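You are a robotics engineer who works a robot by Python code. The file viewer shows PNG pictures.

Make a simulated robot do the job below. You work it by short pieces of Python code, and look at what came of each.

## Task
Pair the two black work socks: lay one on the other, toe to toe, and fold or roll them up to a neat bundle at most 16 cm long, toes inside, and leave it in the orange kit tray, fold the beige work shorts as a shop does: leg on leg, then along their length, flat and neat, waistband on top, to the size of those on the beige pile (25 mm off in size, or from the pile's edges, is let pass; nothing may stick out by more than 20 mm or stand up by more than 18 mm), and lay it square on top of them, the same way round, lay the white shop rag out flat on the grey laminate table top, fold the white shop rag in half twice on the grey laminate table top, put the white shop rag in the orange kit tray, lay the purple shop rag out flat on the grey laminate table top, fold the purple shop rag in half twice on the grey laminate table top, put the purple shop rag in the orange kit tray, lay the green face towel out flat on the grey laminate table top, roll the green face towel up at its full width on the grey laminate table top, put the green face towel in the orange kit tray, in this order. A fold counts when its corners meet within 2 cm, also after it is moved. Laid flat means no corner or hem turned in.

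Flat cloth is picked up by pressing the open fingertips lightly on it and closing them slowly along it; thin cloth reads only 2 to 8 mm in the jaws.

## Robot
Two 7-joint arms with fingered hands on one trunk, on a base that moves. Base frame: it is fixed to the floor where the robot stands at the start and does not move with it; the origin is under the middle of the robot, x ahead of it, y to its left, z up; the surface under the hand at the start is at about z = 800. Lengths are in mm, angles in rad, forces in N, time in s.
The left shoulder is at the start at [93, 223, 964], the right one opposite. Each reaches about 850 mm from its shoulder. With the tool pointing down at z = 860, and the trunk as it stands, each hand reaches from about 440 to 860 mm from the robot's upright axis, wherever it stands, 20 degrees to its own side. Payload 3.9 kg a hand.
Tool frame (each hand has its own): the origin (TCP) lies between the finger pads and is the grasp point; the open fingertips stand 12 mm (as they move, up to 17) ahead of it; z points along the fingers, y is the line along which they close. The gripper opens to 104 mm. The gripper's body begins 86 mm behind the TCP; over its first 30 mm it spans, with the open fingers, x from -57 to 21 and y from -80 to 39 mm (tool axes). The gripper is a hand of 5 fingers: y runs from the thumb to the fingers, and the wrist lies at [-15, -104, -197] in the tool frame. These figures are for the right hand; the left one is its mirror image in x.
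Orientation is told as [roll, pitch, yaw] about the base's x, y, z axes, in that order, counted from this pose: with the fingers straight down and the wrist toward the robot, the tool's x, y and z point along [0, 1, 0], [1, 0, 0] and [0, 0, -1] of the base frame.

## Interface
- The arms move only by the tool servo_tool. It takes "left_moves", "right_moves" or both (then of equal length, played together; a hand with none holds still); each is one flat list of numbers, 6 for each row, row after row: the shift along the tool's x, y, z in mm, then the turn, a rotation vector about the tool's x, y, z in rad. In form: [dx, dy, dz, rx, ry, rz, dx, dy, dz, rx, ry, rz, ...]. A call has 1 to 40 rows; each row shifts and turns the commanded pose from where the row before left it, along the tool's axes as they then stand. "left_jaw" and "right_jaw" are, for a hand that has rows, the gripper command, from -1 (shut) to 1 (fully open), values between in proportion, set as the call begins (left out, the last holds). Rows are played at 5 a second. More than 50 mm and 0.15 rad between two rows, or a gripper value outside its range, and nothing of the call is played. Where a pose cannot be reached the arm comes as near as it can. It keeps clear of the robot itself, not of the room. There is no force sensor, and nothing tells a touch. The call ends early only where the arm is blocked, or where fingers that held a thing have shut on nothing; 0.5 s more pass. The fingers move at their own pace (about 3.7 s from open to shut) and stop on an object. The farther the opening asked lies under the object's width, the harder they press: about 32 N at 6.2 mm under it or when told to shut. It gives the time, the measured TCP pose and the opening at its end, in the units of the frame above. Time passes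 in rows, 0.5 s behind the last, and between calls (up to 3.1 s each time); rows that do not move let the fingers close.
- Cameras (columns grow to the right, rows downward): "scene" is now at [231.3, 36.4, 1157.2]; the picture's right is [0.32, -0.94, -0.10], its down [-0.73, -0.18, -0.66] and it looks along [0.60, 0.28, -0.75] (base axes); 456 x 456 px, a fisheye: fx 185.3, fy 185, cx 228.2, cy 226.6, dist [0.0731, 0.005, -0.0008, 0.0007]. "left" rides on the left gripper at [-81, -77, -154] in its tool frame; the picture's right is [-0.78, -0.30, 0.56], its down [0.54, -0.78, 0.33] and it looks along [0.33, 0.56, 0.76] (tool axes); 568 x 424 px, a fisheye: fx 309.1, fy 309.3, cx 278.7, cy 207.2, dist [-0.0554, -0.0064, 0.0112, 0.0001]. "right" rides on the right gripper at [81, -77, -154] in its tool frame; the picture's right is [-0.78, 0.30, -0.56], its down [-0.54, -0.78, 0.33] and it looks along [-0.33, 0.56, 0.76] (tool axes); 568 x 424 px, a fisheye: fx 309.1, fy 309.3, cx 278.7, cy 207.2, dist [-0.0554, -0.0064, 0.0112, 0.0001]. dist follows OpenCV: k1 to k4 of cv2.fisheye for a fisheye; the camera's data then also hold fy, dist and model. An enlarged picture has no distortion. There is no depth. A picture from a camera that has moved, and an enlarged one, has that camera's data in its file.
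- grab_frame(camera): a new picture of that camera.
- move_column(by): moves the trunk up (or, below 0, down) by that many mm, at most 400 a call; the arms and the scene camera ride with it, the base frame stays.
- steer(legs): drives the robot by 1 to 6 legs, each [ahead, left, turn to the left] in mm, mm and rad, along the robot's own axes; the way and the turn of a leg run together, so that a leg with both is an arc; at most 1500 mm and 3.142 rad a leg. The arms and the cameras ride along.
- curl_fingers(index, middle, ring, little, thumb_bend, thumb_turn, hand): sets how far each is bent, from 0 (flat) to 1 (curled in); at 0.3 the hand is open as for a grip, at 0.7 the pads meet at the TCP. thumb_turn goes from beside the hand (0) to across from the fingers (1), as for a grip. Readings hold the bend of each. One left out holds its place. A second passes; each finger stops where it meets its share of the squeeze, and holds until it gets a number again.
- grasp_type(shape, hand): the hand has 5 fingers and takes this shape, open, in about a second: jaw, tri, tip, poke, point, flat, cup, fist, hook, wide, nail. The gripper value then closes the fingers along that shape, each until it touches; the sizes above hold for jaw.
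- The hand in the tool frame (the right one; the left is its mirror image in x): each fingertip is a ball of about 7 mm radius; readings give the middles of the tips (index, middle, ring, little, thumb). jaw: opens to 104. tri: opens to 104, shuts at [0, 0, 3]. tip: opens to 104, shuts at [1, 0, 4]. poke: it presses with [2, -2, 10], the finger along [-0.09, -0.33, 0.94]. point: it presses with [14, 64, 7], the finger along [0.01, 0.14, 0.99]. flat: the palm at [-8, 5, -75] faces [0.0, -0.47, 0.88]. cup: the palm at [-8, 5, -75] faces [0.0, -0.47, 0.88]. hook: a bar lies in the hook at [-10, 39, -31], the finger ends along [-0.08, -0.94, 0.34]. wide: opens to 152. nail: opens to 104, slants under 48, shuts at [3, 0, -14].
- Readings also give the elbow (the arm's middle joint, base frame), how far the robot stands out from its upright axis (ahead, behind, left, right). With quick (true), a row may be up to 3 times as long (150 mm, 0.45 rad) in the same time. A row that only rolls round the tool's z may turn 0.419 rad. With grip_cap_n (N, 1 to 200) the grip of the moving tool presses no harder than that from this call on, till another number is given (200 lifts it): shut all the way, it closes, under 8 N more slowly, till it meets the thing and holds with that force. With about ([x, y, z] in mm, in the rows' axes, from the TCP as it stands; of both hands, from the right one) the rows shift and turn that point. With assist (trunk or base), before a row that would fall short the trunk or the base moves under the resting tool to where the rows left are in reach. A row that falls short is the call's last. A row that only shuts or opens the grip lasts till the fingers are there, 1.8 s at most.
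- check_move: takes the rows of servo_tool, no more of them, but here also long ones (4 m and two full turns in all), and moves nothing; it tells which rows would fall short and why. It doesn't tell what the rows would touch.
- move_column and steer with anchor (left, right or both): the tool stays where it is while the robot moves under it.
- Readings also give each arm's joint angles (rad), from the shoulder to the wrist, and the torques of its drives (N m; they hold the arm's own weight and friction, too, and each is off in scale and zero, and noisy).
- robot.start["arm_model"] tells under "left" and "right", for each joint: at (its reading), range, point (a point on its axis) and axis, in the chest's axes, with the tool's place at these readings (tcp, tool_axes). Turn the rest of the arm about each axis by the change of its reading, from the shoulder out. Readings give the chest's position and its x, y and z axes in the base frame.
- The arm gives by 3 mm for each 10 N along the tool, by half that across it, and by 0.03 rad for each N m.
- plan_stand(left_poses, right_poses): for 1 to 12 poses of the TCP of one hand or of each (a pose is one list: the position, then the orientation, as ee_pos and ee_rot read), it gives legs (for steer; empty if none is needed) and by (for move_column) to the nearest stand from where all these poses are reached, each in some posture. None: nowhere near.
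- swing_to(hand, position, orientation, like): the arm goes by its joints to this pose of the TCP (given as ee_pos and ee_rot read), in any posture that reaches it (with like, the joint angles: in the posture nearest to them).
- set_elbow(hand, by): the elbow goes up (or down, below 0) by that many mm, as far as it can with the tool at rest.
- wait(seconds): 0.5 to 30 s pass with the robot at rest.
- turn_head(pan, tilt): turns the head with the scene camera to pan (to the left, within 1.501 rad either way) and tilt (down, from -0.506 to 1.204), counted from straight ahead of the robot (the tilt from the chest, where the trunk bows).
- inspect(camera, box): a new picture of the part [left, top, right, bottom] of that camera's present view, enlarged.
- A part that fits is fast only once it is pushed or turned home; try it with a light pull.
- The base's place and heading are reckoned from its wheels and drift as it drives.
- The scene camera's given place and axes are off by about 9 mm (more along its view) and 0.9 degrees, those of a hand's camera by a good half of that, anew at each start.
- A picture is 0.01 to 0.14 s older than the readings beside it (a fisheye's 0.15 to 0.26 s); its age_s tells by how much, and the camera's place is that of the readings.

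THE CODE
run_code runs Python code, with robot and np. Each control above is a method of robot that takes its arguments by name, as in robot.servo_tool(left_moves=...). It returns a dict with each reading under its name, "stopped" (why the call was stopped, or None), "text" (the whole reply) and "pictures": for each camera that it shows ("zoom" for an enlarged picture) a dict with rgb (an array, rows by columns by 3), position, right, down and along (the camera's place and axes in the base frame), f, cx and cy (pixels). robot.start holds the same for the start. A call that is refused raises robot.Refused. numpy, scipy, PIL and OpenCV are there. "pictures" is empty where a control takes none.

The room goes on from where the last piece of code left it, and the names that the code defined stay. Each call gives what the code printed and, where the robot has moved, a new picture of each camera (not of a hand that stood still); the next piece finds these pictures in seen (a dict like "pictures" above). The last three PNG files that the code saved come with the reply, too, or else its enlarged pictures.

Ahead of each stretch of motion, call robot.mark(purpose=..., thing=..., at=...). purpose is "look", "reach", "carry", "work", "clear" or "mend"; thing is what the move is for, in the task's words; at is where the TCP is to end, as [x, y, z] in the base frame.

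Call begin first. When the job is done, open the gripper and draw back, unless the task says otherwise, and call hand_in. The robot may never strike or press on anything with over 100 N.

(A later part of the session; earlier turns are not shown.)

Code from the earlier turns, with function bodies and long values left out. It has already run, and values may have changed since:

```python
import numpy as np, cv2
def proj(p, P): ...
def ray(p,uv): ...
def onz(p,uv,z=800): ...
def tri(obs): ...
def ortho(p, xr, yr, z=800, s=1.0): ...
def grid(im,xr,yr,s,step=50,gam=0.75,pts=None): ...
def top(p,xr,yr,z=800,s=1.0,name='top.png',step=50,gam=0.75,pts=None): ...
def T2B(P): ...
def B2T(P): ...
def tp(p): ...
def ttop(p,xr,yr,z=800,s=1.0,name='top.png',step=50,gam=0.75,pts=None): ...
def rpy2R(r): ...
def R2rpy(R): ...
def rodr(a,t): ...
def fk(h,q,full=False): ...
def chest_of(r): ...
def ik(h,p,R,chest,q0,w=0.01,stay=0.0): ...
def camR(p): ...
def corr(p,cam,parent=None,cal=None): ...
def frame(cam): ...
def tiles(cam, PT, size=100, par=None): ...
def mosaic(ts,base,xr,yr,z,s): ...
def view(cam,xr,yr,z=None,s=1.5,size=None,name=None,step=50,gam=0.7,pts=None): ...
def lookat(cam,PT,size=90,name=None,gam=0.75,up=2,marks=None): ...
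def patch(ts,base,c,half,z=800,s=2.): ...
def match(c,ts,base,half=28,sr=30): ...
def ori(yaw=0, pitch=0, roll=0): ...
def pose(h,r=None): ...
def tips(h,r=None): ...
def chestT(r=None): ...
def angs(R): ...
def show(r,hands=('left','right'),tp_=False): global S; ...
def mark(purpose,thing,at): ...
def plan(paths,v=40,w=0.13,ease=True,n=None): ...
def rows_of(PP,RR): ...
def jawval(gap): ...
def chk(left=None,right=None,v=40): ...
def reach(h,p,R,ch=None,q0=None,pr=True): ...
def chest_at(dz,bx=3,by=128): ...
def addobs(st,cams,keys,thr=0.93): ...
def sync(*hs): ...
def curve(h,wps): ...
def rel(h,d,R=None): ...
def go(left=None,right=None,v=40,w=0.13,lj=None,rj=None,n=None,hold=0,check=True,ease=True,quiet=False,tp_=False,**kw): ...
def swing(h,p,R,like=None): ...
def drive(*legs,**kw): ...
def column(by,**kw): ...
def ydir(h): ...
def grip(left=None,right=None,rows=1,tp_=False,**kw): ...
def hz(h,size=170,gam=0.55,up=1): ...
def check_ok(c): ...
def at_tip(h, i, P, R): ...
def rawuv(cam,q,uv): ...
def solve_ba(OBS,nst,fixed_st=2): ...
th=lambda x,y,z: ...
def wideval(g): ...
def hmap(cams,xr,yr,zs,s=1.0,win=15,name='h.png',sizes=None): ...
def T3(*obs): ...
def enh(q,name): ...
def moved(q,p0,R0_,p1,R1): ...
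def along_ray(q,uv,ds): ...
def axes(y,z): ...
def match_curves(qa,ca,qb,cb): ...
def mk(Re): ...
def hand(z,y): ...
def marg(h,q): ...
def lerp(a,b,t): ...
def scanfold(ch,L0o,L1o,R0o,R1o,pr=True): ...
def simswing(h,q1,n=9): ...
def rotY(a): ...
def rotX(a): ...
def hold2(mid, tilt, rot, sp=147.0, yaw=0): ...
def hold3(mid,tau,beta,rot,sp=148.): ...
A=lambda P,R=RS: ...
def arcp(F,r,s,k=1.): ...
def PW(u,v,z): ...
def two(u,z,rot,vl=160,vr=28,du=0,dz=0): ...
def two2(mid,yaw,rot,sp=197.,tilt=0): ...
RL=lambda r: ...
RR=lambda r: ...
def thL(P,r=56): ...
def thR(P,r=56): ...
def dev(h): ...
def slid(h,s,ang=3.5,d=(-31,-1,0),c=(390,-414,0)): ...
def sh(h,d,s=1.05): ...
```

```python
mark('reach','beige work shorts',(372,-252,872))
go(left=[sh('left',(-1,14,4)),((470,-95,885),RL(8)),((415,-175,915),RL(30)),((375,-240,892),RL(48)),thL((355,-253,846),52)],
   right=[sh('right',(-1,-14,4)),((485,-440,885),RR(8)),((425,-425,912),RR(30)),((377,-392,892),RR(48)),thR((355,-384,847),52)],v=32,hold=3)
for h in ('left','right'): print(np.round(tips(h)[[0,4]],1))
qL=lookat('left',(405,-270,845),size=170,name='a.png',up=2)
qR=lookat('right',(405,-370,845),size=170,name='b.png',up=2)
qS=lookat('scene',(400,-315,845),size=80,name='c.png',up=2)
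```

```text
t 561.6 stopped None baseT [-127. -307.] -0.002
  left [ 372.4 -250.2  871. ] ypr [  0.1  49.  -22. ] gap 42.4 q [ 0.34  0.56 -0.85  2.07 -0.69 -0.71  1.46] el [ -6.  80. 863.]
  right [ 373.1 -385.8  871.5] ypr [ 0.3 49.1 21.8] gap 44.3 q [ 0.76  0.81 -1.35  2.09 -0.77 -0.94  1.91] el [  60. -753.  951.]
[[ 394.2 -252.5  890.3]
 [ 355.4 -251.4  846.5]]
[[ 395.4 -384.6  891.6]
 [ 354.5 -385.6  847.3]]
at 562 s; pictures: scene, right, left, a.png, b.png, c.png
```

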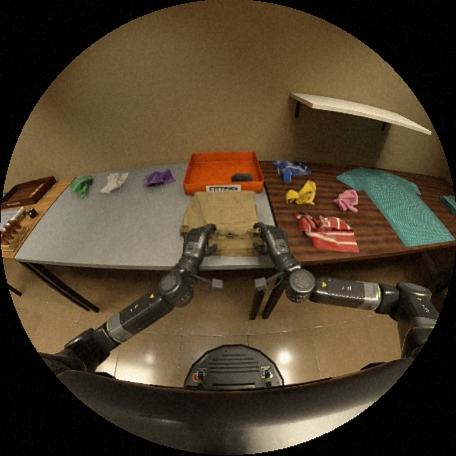

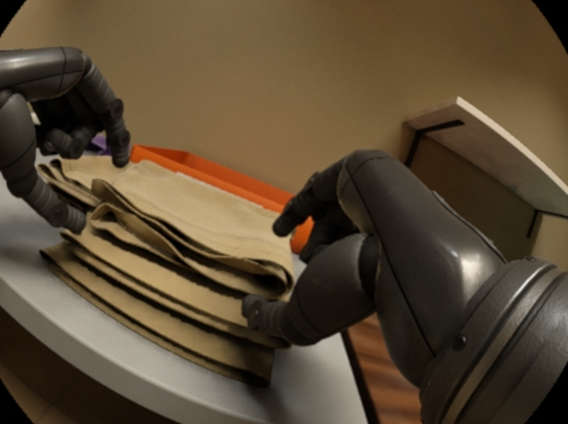

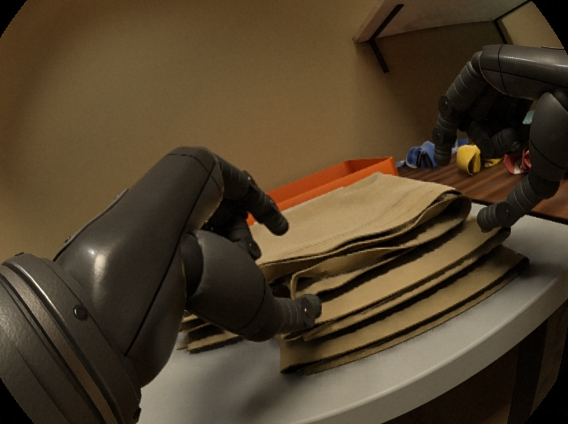

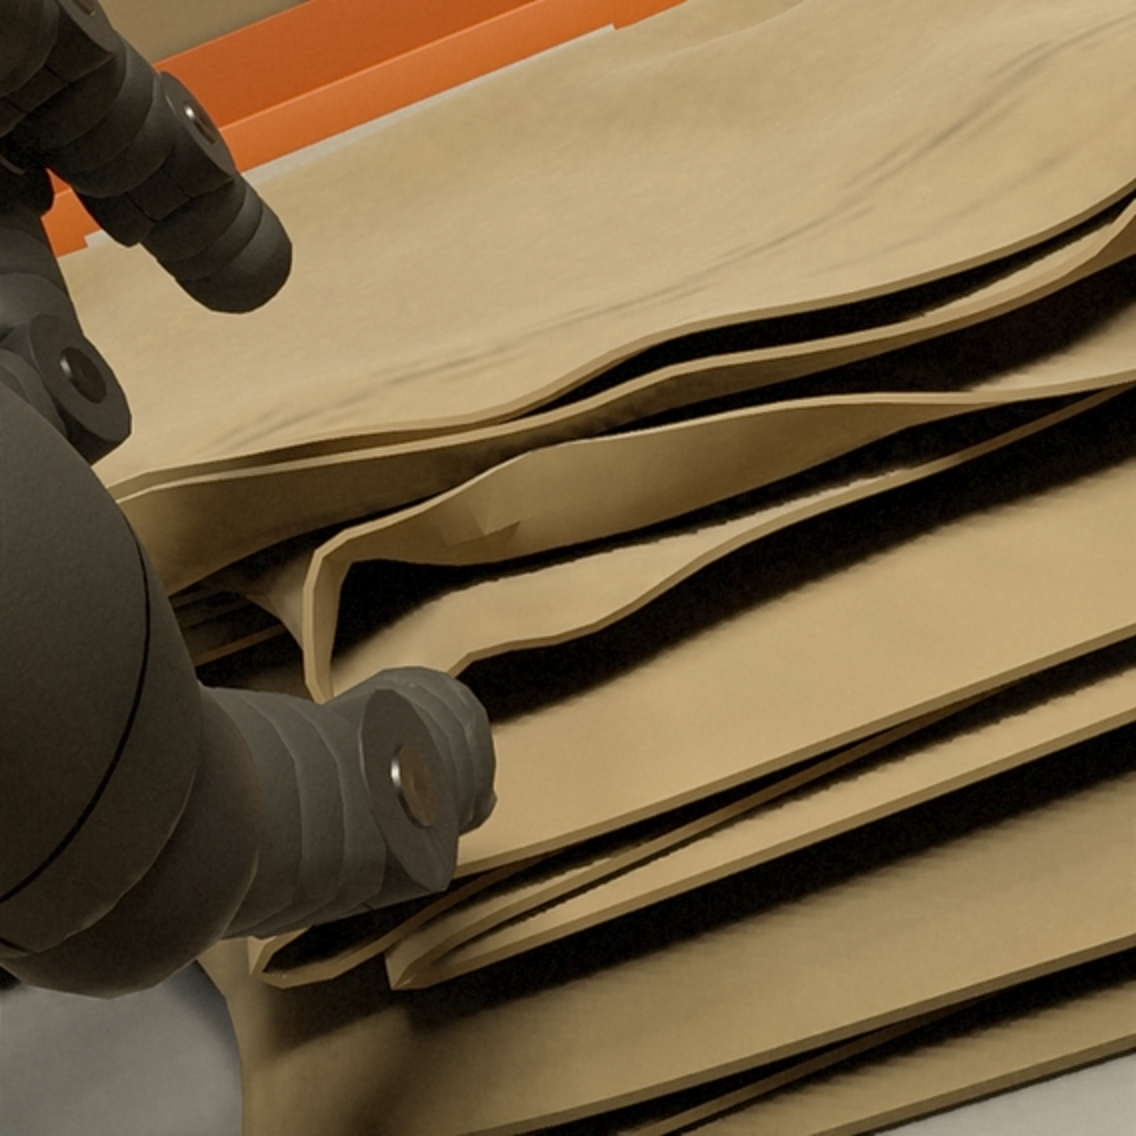

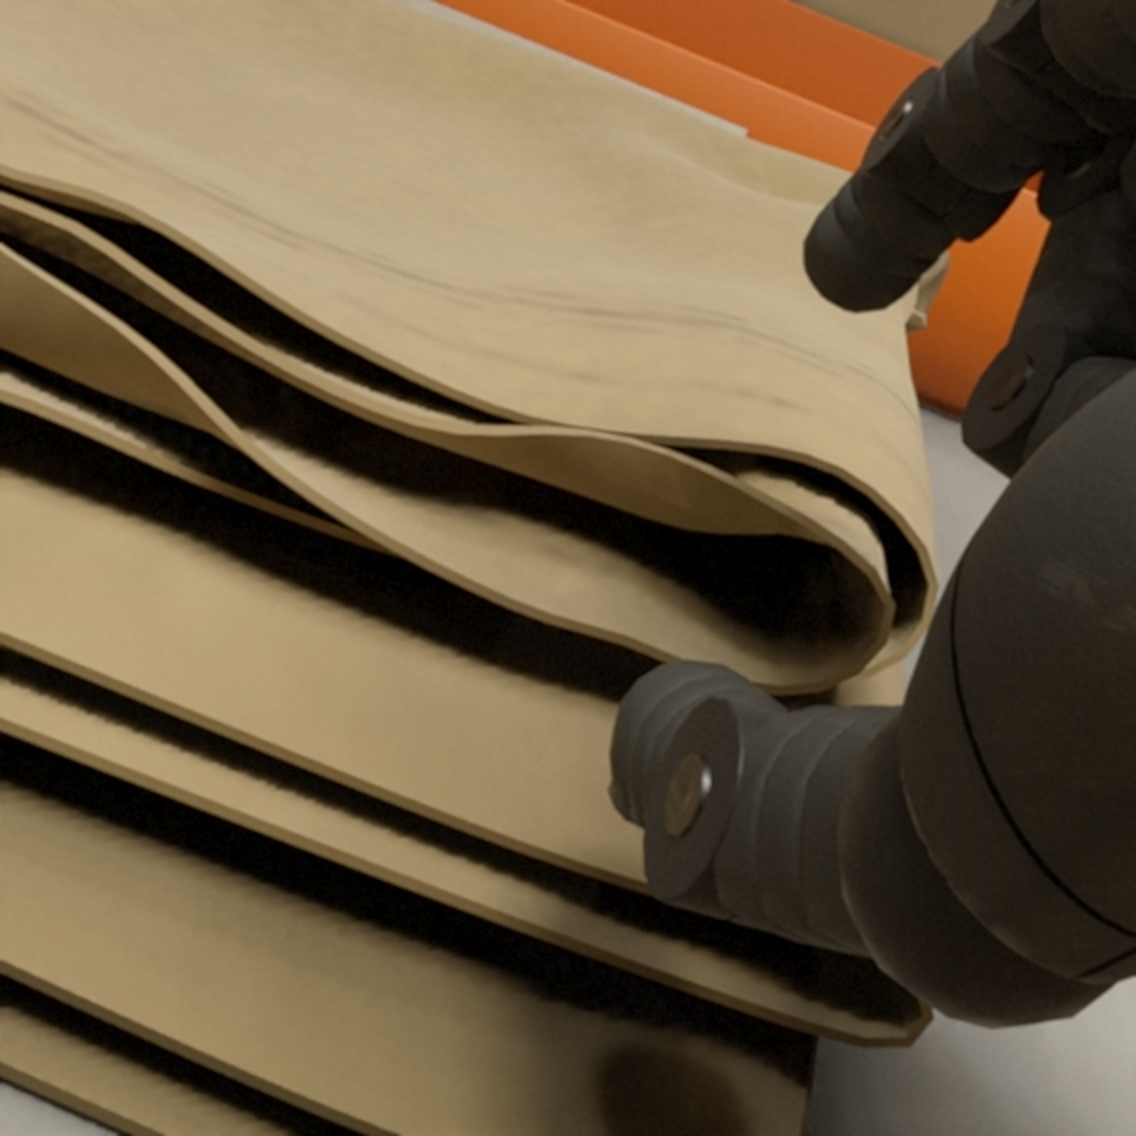

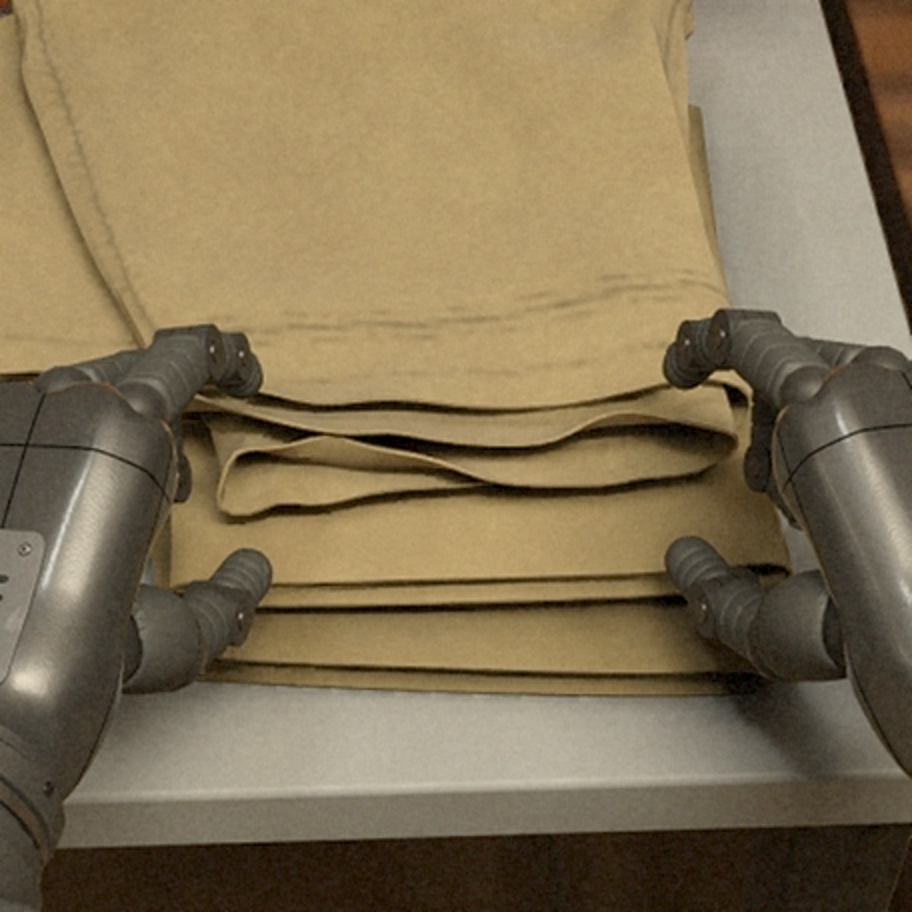

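```python
print('low L2',T3((qL,(470,657)),(qS,(275,505))))
print('layer3 corner',T3((qL,(320,552)),(qS,(233,452))))
print('layer3 peak',T3((qL,(550,448)),(qS,(330,436))))
print('low R',T3((qR,(780,692)),(qS,(690,475))))
print('loop R end',T3((qR,(890,610)),(qS,(737,440))))
print('layer2 peak R',T3((qR,(600,435)),(qS,(630,414))))
print('layer1 L',T3((qL,(470,418)),(qS,(320,403))))
print('layer1 R',T3((qR,(760,445)),(qS,(672,384))))
print('pile edge L',T3((qL,(700,792)),(qS,(320,583))))
print('pile edge R',T3((qR,(400,790)),(qS,(600,574))))
print('thumb L',T3((qL,(428,735)),(qS,(248,570))),'thumb R',T3((qR,(680,728)),(qS,(690,560))))
```

```text
[ 387.9 -258.5  838.3] [0.5 0.5]
low L2 [ 387.93 -258.54  838.35]
[ 397.1 -246.4  853.3] [0.4 0.4]
layer3 corner [ 397.08 -246.37  853.33]
[ 403.6 -276.6  852.4] [0.1 0.1]
layer3 peak [ 403.65 -276.6   852.38]
[ 399.6 -393.4  834.8] [3.4 3.4]
low R [ 399.65 -393.38  834.79]
[ 401.  -404.4  849.4] [0.9 0.9]
loop R end [ 401.04 -404.4   849.36]
[ 406.6 -367.4  855.3] [2.9 2.9]
layer2 peak R [ 406.56 -367.42  855.25]
[ 415.1 -271.4  855.6] [2.2 2.2]
layer1 L [ 415.11 -271.41  855.55]
[ 417.9 -384.1  857.3] [0.2 0.2]
layer1 R [ 417.94 -384.13  857.31]
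[ 366.2 -274.   825.9] [1.2 1.2]
pile edge L [ 366.18 -273.97  825.95]
[ 370.9 -360.1  822. ] [0.3 0.3]
pile edge R [ 370.9  -360.06  822.02]
[ 355.6 -252.1  847.7] [0.3 0.3]
[ 356.2 -384.1  847.2] [0.2 0.2]
thumb L [ 355.59 -252.09  847.67] thumb R [ 356.19 -384.06  847.25]
at 562 s; pictures: none, as the robot has not moved
```

```python
mark('reach','beige work shorts',(428,-255,872))
go(left=[thL((384,-256,845),54),thL((400,-256,844.5),57),thL((414,-256,845.5),60)],
   right=[thR((386,-386,846),54),thR((402,-386,845),57),thR((418,-386,845),60)],v=12,hold=2)
for h in ('left','right'): print(dev(h))
qL=lookat('left',(410,-290,845),size=190,name='a.png',up=1)
qR=lookat('right',(410,-345,845),size=190,name='b.png',up=1)
qS=lookat('scene',(420,-315,845),size=80,name='c.png',up=2)
```

```text
t 563.6 stopped None baseT [-127. -307.] -0.002
  left [ 427.9 -253.4  872.2] ypr [ -0.2  57.  -21.7] gap 43.1 q [ 0.37  0.45 -0.76  1.84 -0.96 -0.51  1.62] el [  7.  46. 851.]
  right [ 432.3 -387.2  871.9] ypr [ 0.3 57.  21.9] gap 43.5 q [ 0.76  0.72 -1.29  1.84 -1.   -0.81  2.08] el [  74. -730.  938.]
(array([ 0.1,  0.8, -0.1]), array([ 0.16, -0.01,  0.06]), 43.1, array([ 414. , -254.8,  846.3]), array([ 9.71,  1.15,  3.27,  7.31, -0.7 ,  0.22, -0.06]))
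(array([0.5, 0.5, 0.1]), array([-0.06, -0.01,  0.19]), 43.5, array([ 417.7, -386.8,  845.2]), array([10.91,  2.21,  3.75,  4.71, -0.61, -0.38,  0.2 ]))
at 564 s; pictures: scene, right, left, a.png, b.png, c.png
```

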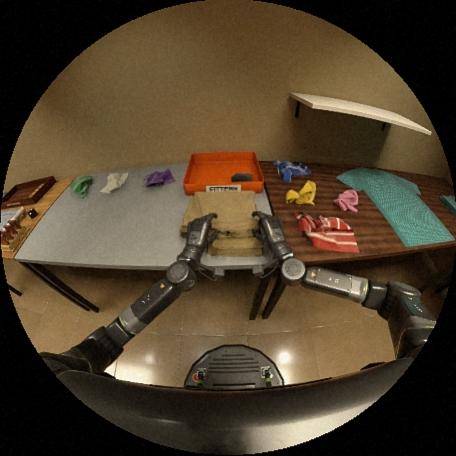

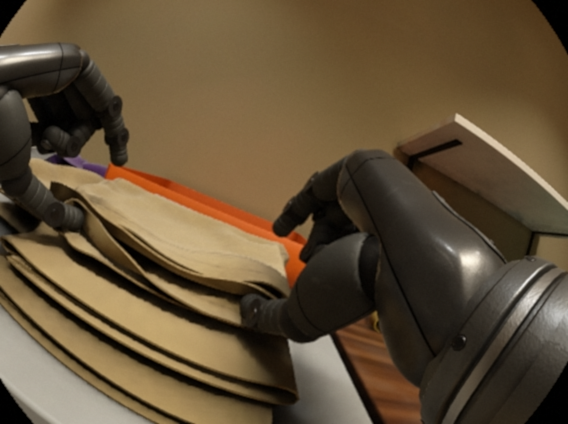

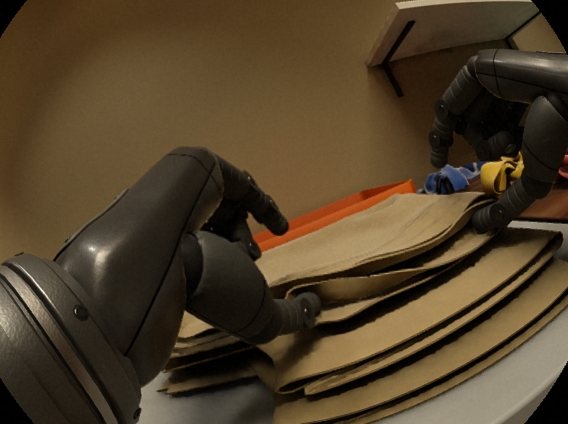

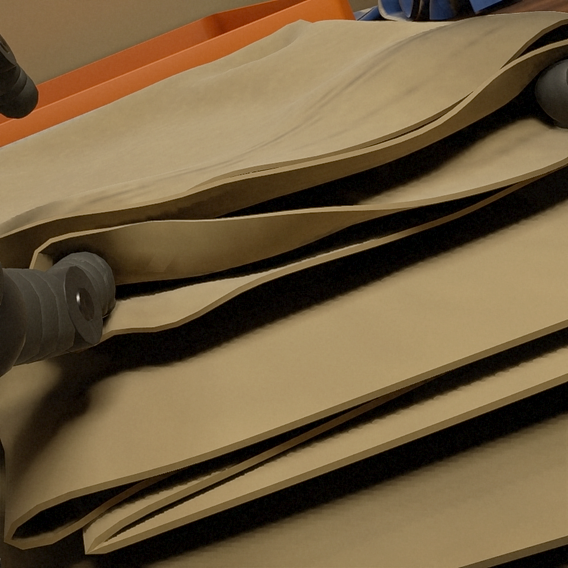

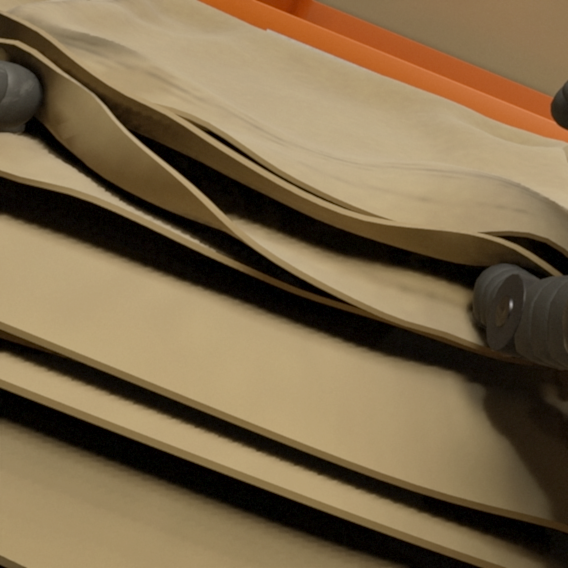

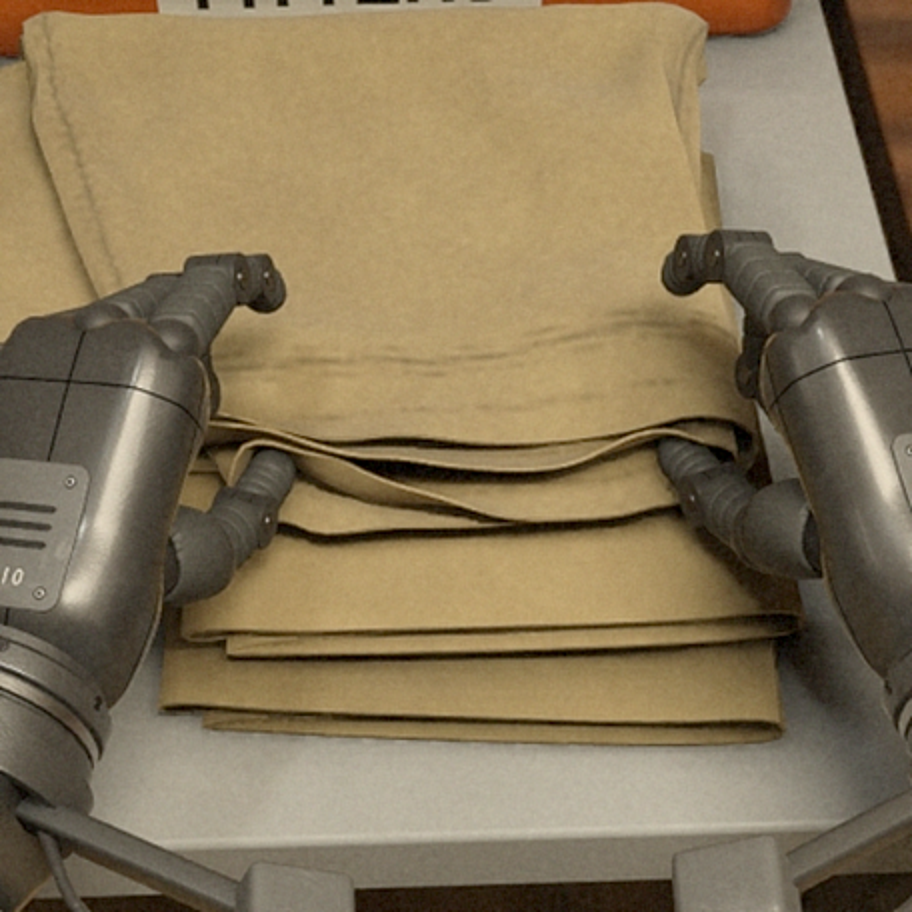

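```python
mark('work','beige work shorts',(434,-254,864))
go(left=[((434,-254,864),RL(66))],right=[((438,-387,864),RR(66))],n=8,lj=-1,rj=-1,hold=4,grip_cap_n=20)
qL=lookat('left',(425,-290,855),size=190,name='a.png',up=1)
qR=lookat('right',(425,-345,855),size=190,name='b.png',up=1)
qS=lookat('scene',(420,-315,845),size=80,name='c.png',up=2)
```

```text
t 566.6 stopped None baseT [-127. -307.] -0.002
  left [ 434.3 -253.5  864.3] ypr [ -0.1  63.  -21.9] gap 0.0 q [ 0.29  0.36 -0.66  1.74 -1.4  -0.38  1.92] el [-11.  20. 834.]
  right [ 438.6 -386.5  864.1] ypr [ 0.2 62.9 22. ] gap 0.0 q [ 0.74  0.68 -1.31  1.75 -1.22 -0.83  2.23] el [  74. -721.  929.]
at 567 s; pictures: scene, right, left, a.png, b.png, c.png
```

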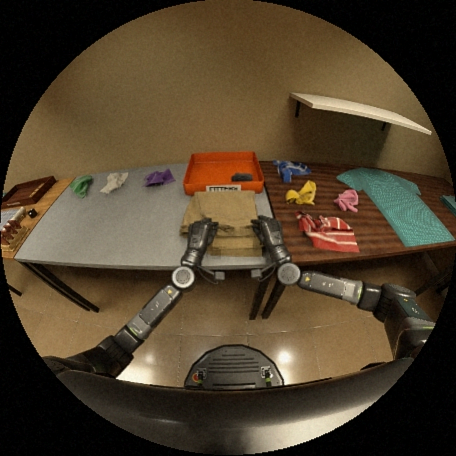

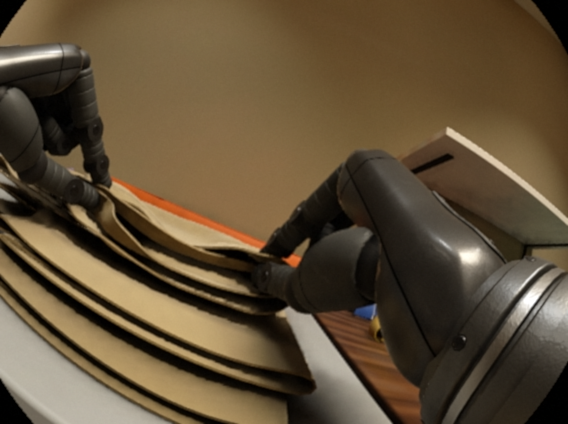

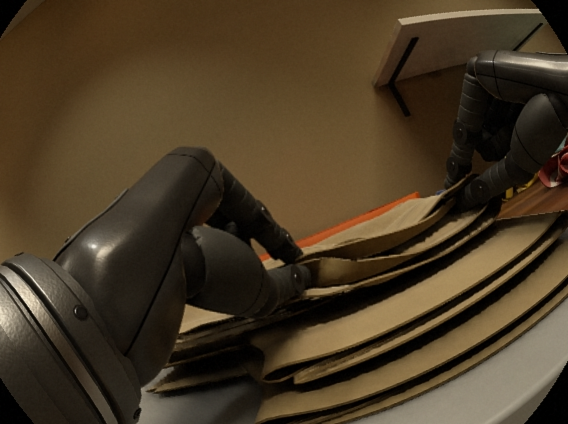

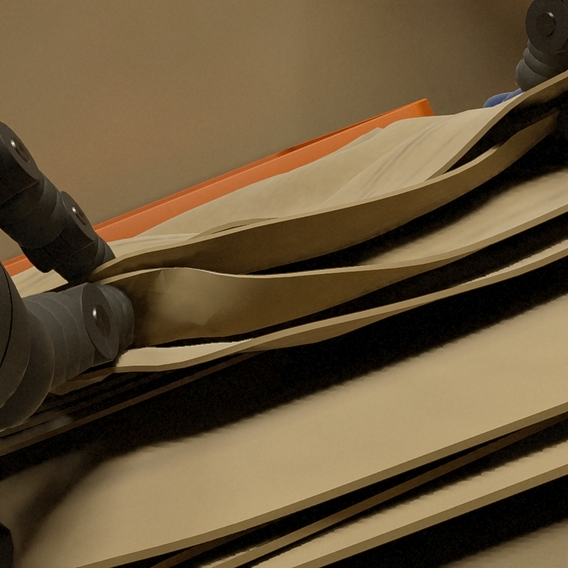

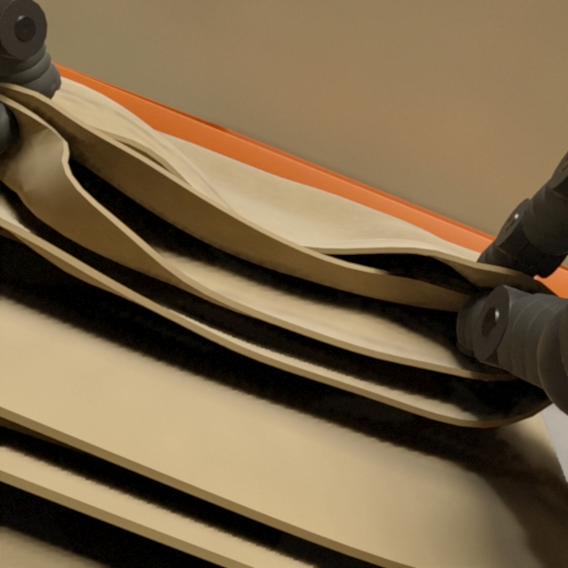

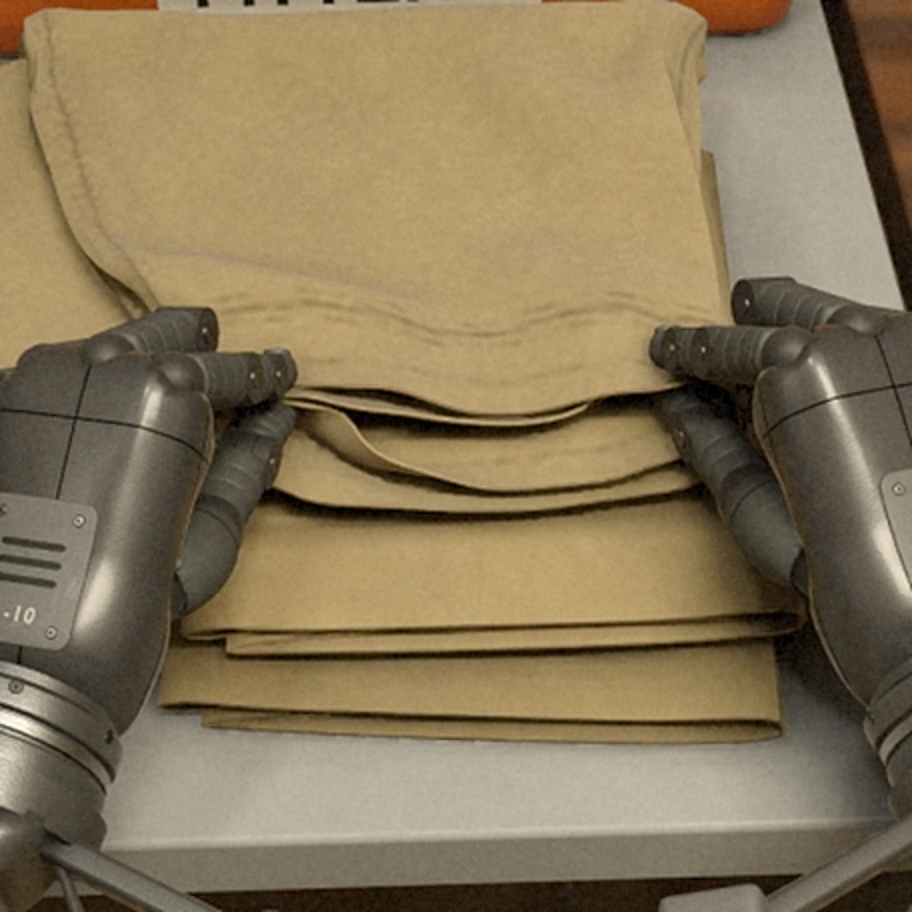

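```python
mark('work','beige work shorts',(390,-251,856))
go(left=[((424,-253,876),RL(66)),((402,-251,876),RL(66)),((390,-251,858),RL(66))],
   right=[((428,-388,876),RR(66)),((406,-389,876),RR(66)),((394,-389,858),RR(66))],v=9,hold=3)
qL=lookat('left',(390,-290,850),size=190,name='a.png',up=1)
qR=lookat('right',(390,-345,850),size=190,name='b.png',up=1)
v3=view('scene',(300,720),(-470,-60),z=848,s=2,name='c.png')
```

```text
t 569.0 stopped None baseT [-127. -307.] -0.002
  left [ 389.8 -250.6  858.6] ypr [ -0.1  63.  -21.9] gap 0.0 q [ 0.17  0.39 -0.66  1.86 -1.44 -0.41  1.92] el [-48.  31. 830.]
  right [ 394.7 -388.8  858.4] ypr [ 0.2 62.9 22. ] gap 0.0 q [ 0.67  0.74 -1.34  1.87 -1.25 -0.91  2.2 ] el [  52. -735.  926.]
at 569 s; pictures: scene, right, left, a.png, b.png, c.png
```

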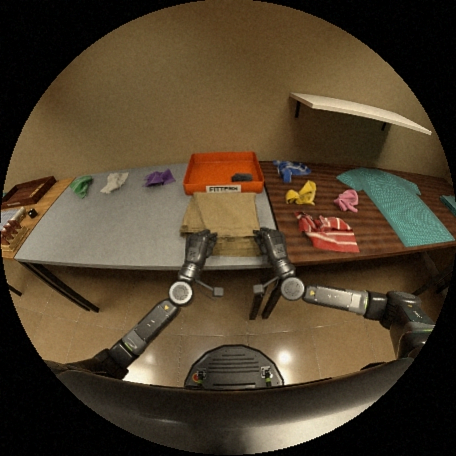

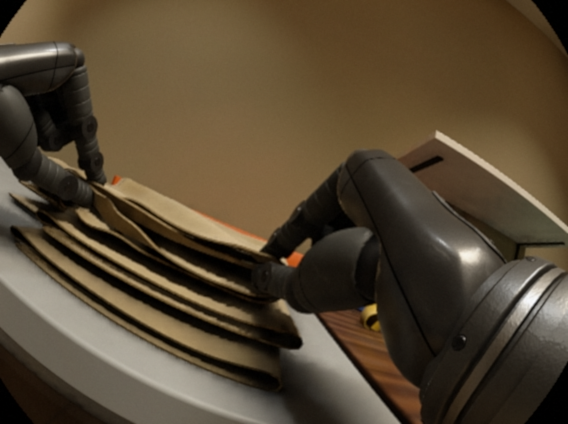

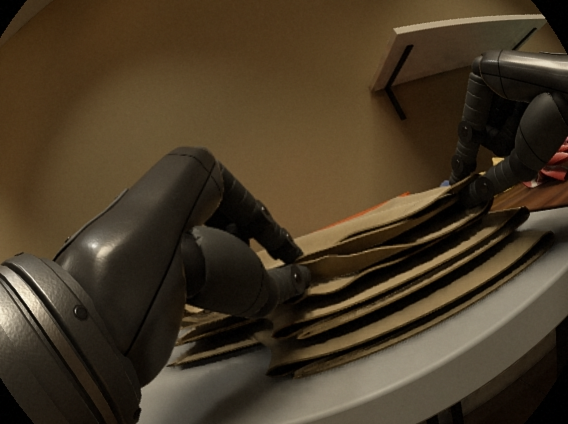

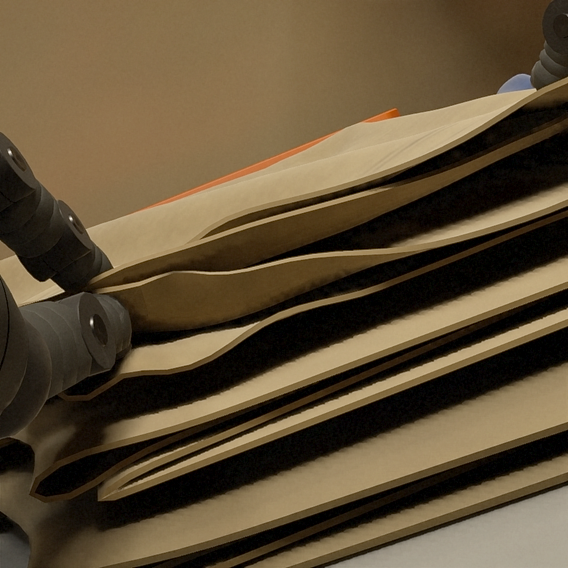

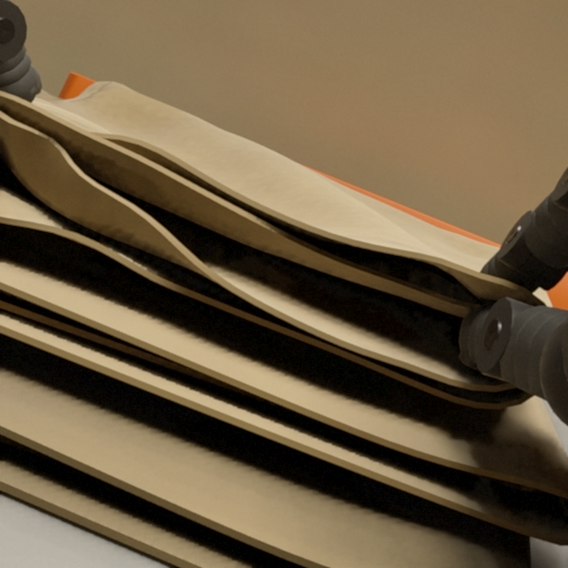

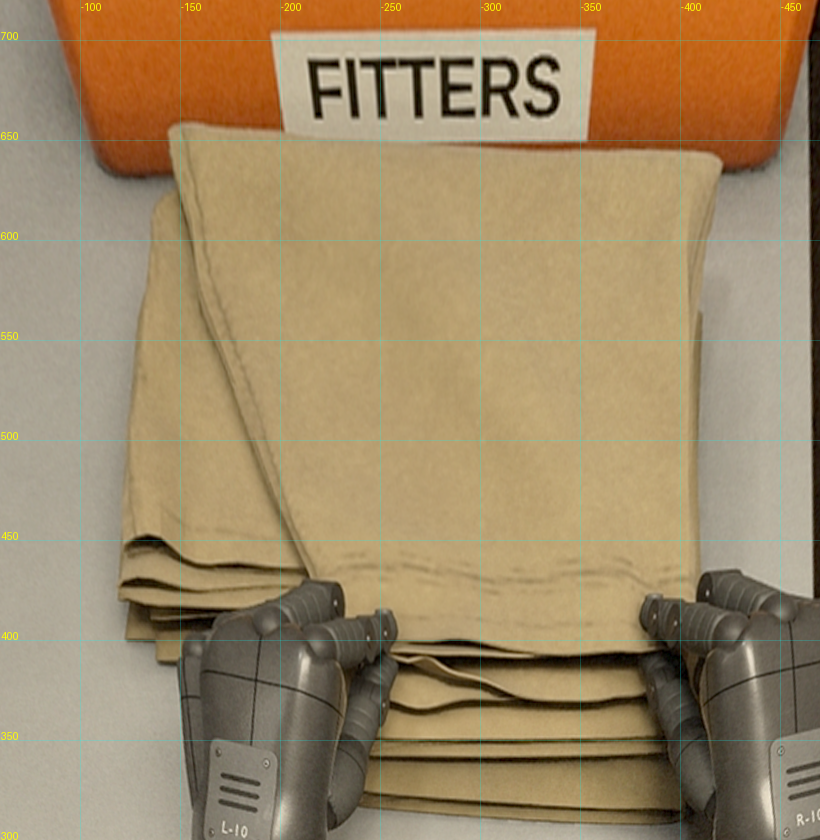

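```python
qL=lookat('left',(630,-330,860),size=130,name='a.png',up=2)
qR=lookat('right',(630,-240,860),size=130,name='b.png',up=2)
qS=lookat('scene',(520,-280,850),size=100,name='c.png',up=2)
```

```text
at 569 s; pictures: a.png, b.png, c.png
```

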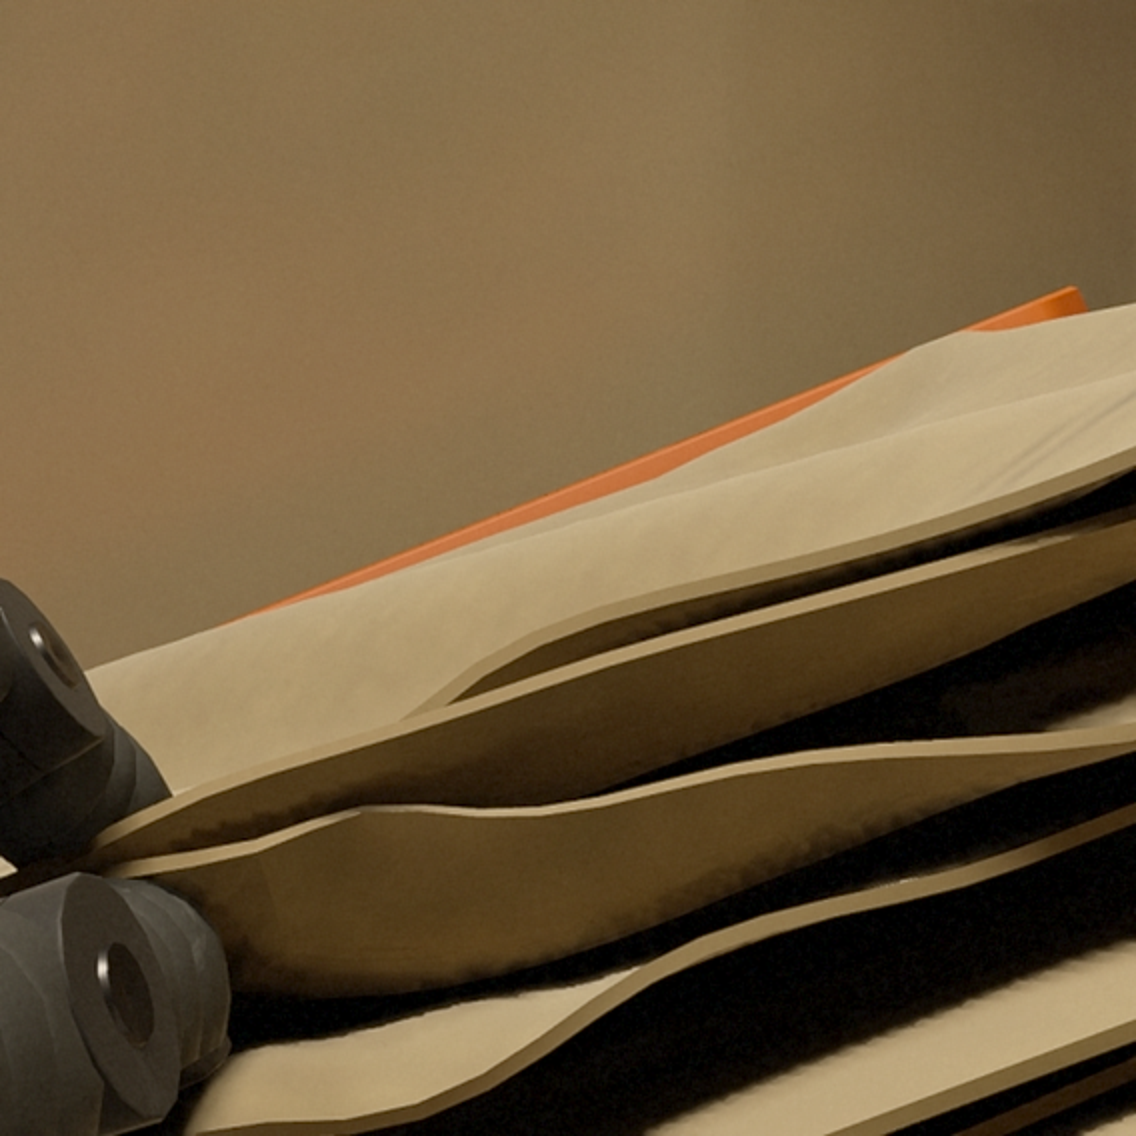

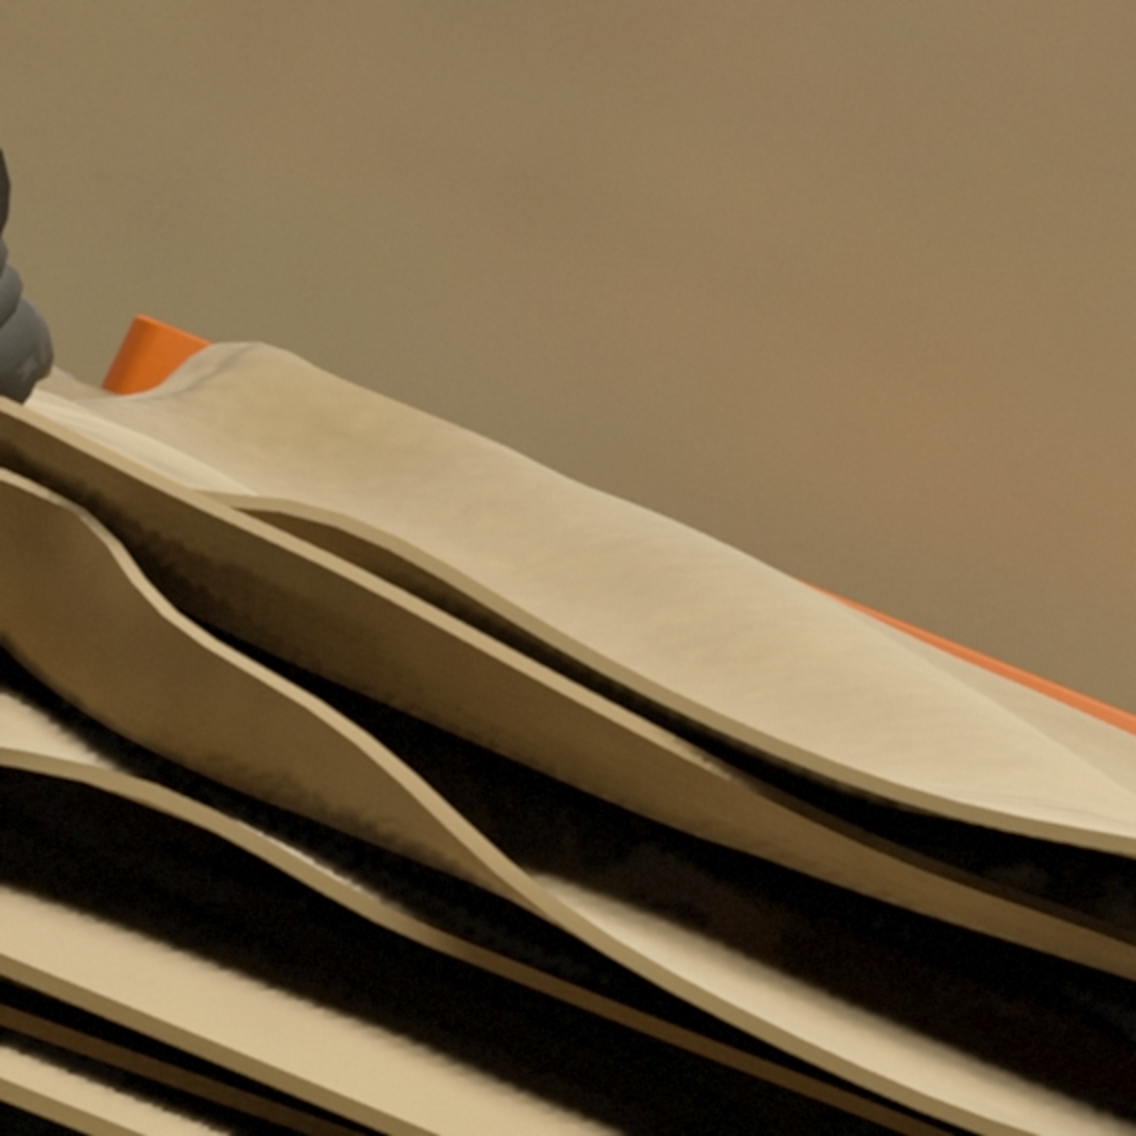

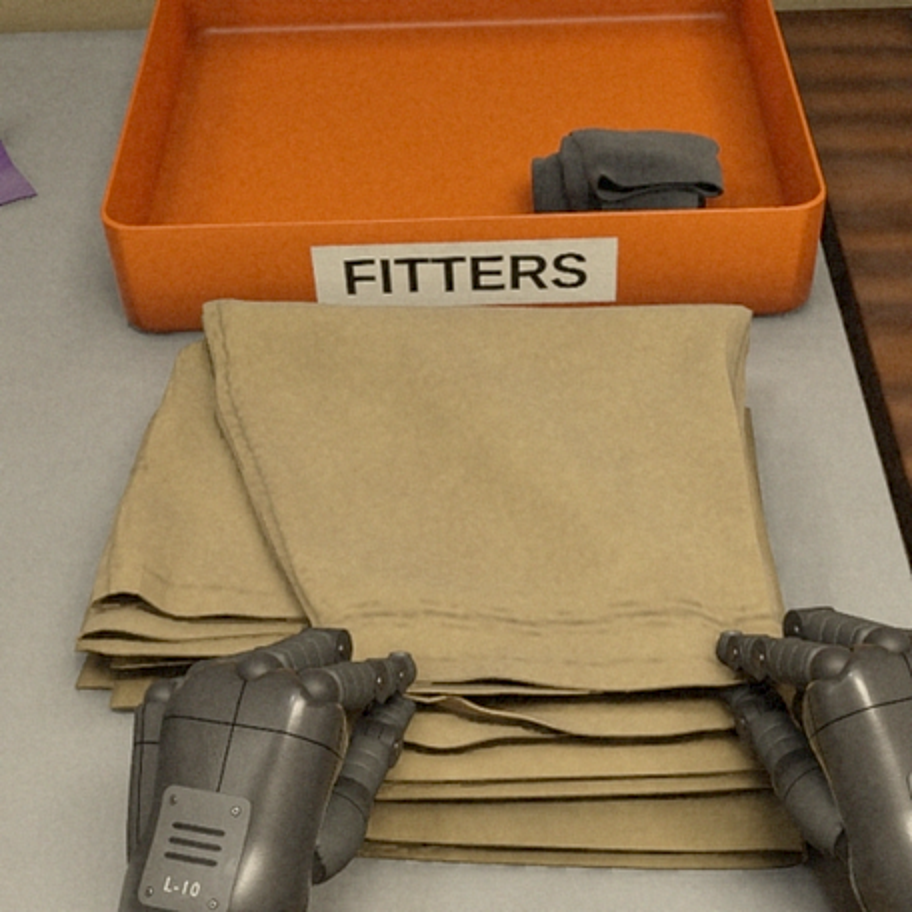

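```python
print('crease L',T3((qR,(250,343)),(qS,(215,302))))
print('crease R',T3((qL,(955,333)),(qS,(742,310))))
print('crease mid',T3((qR,(590,487)),(qS,(345,305))))
print('layer1',T3((qL,(570,620)),(qS,(500,680))))
print('layer4',T3((qL,(400,1115)),(qS,(440,748))))
print('layer3',T3((qL,(370,810)),(qS,(455,697))))
```

```text
[ 622.4 -158.4  872.6] [0.7 0.7]
crease L [ 622.39 -158.43  872.57]
[ 612.4 -409.6  868.8] [2. 2.]
crease R [ 612.35 -409.58  868.83]
[ 622.5 -223.7  870.5] [3.7 3.7]
crease mid [ 622.53 -223.72  870.46]
[ 387.4 -292.5  861.8] [0.2 0.2]
layer1 [ 387.35 -292.51  861.78]
[ 375.9 -267.1  834.9] [1.3 1.3]
layer4 [ 375.89 -267.13  834.87]
[ 385.7 -273.9  854.2] [1.1 1.1]
layer3 [ 385.73 -273.87  854.22]
at 569 s; pictures: none, as the robot has not moved
```

```python
go(left=[((376,-251,854),RL(68))],right=[((381,-389,854),RR(68))],v=7)
mark('clear','beige work shorts',(335,-251,868))
# open so that the thumb stays low and the index rises
go(left=[((380,-251,862),RL(66))],right=[((385,-389,862),RR(66))],n=5,lj=jawval(22),rj=jawval(22),hold=1)
go(left=[((350,-251,863),RL(64)),((328,-251,868),RL(62))],right=[((355,-389,863),RR(64)),((330,-389,868),RR(62))],v=14,hold=3)
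qL=lookat('left',(480,-300,855),size=220,name='a.png',up=2)
qR=lookat('right',(480,-300,855),size=220,name='b.png',up=2)
qS=lookat('scene',(500,-280,850),size=100,name='c.png',up=2)
```

```text
t 570.2 stopped None baseT [-127. -307.] -0.002
  left [ 376.3 -250.6  854.2] ypr [ -0.2  64.9 -21.8] gap 0.0 q [ 0.14  0.41 -0.68  1.87 -1.6  -0.45  2.05] el [-58.  36. 831.]
  right [ 381.7 -389.   854.4] ypr [-0.  65.  22.2] gap 0.0 q [ 0.63  0.74 -1.35  1.87 -1.33 -0.95  2.23] el [  44. -735.  922.]
t 571.9 stopped None baseT [-127. -307.] -0.002
  left [ 379.3 -250.8  862.4] ypr [ -0.3  63.3 -21.7] gap 23.1 q [ 0.14  0.39 -0.65  1.9  -1.44 -0.41  1.9 ] el [-57.  33. 829.]
  right [ 385.1 -389.1  862.3] ypr [-0.1 63.4 22.3] gap 26.7 q [ 0.65  0.75 -1.33  1.9  -1.26 -0.92  2.18] el [  46. -738.  925.]
t 573.7 stopped None baseT [-127. -307.] -0.002
  left [ 327.4 -250.6  868.4] ypr [ -0.4  59.2 -21.6] gap 23.0 q [ 0.04  0.47 -0.7   2.09 -1.2  -0.51  1.65] el [-88.  53. 836.]
  right [ 329.8 -389.2  868.6] ypr [-0.3 59.  22.5] gap 23.3 q [ 0.58  0.83 -1.36  2.11 -1.16 -1.    2.04] el [  25. -757.  931.]
at 574 s; pictures: scene, right, left, a.png, b.png, c.png
```

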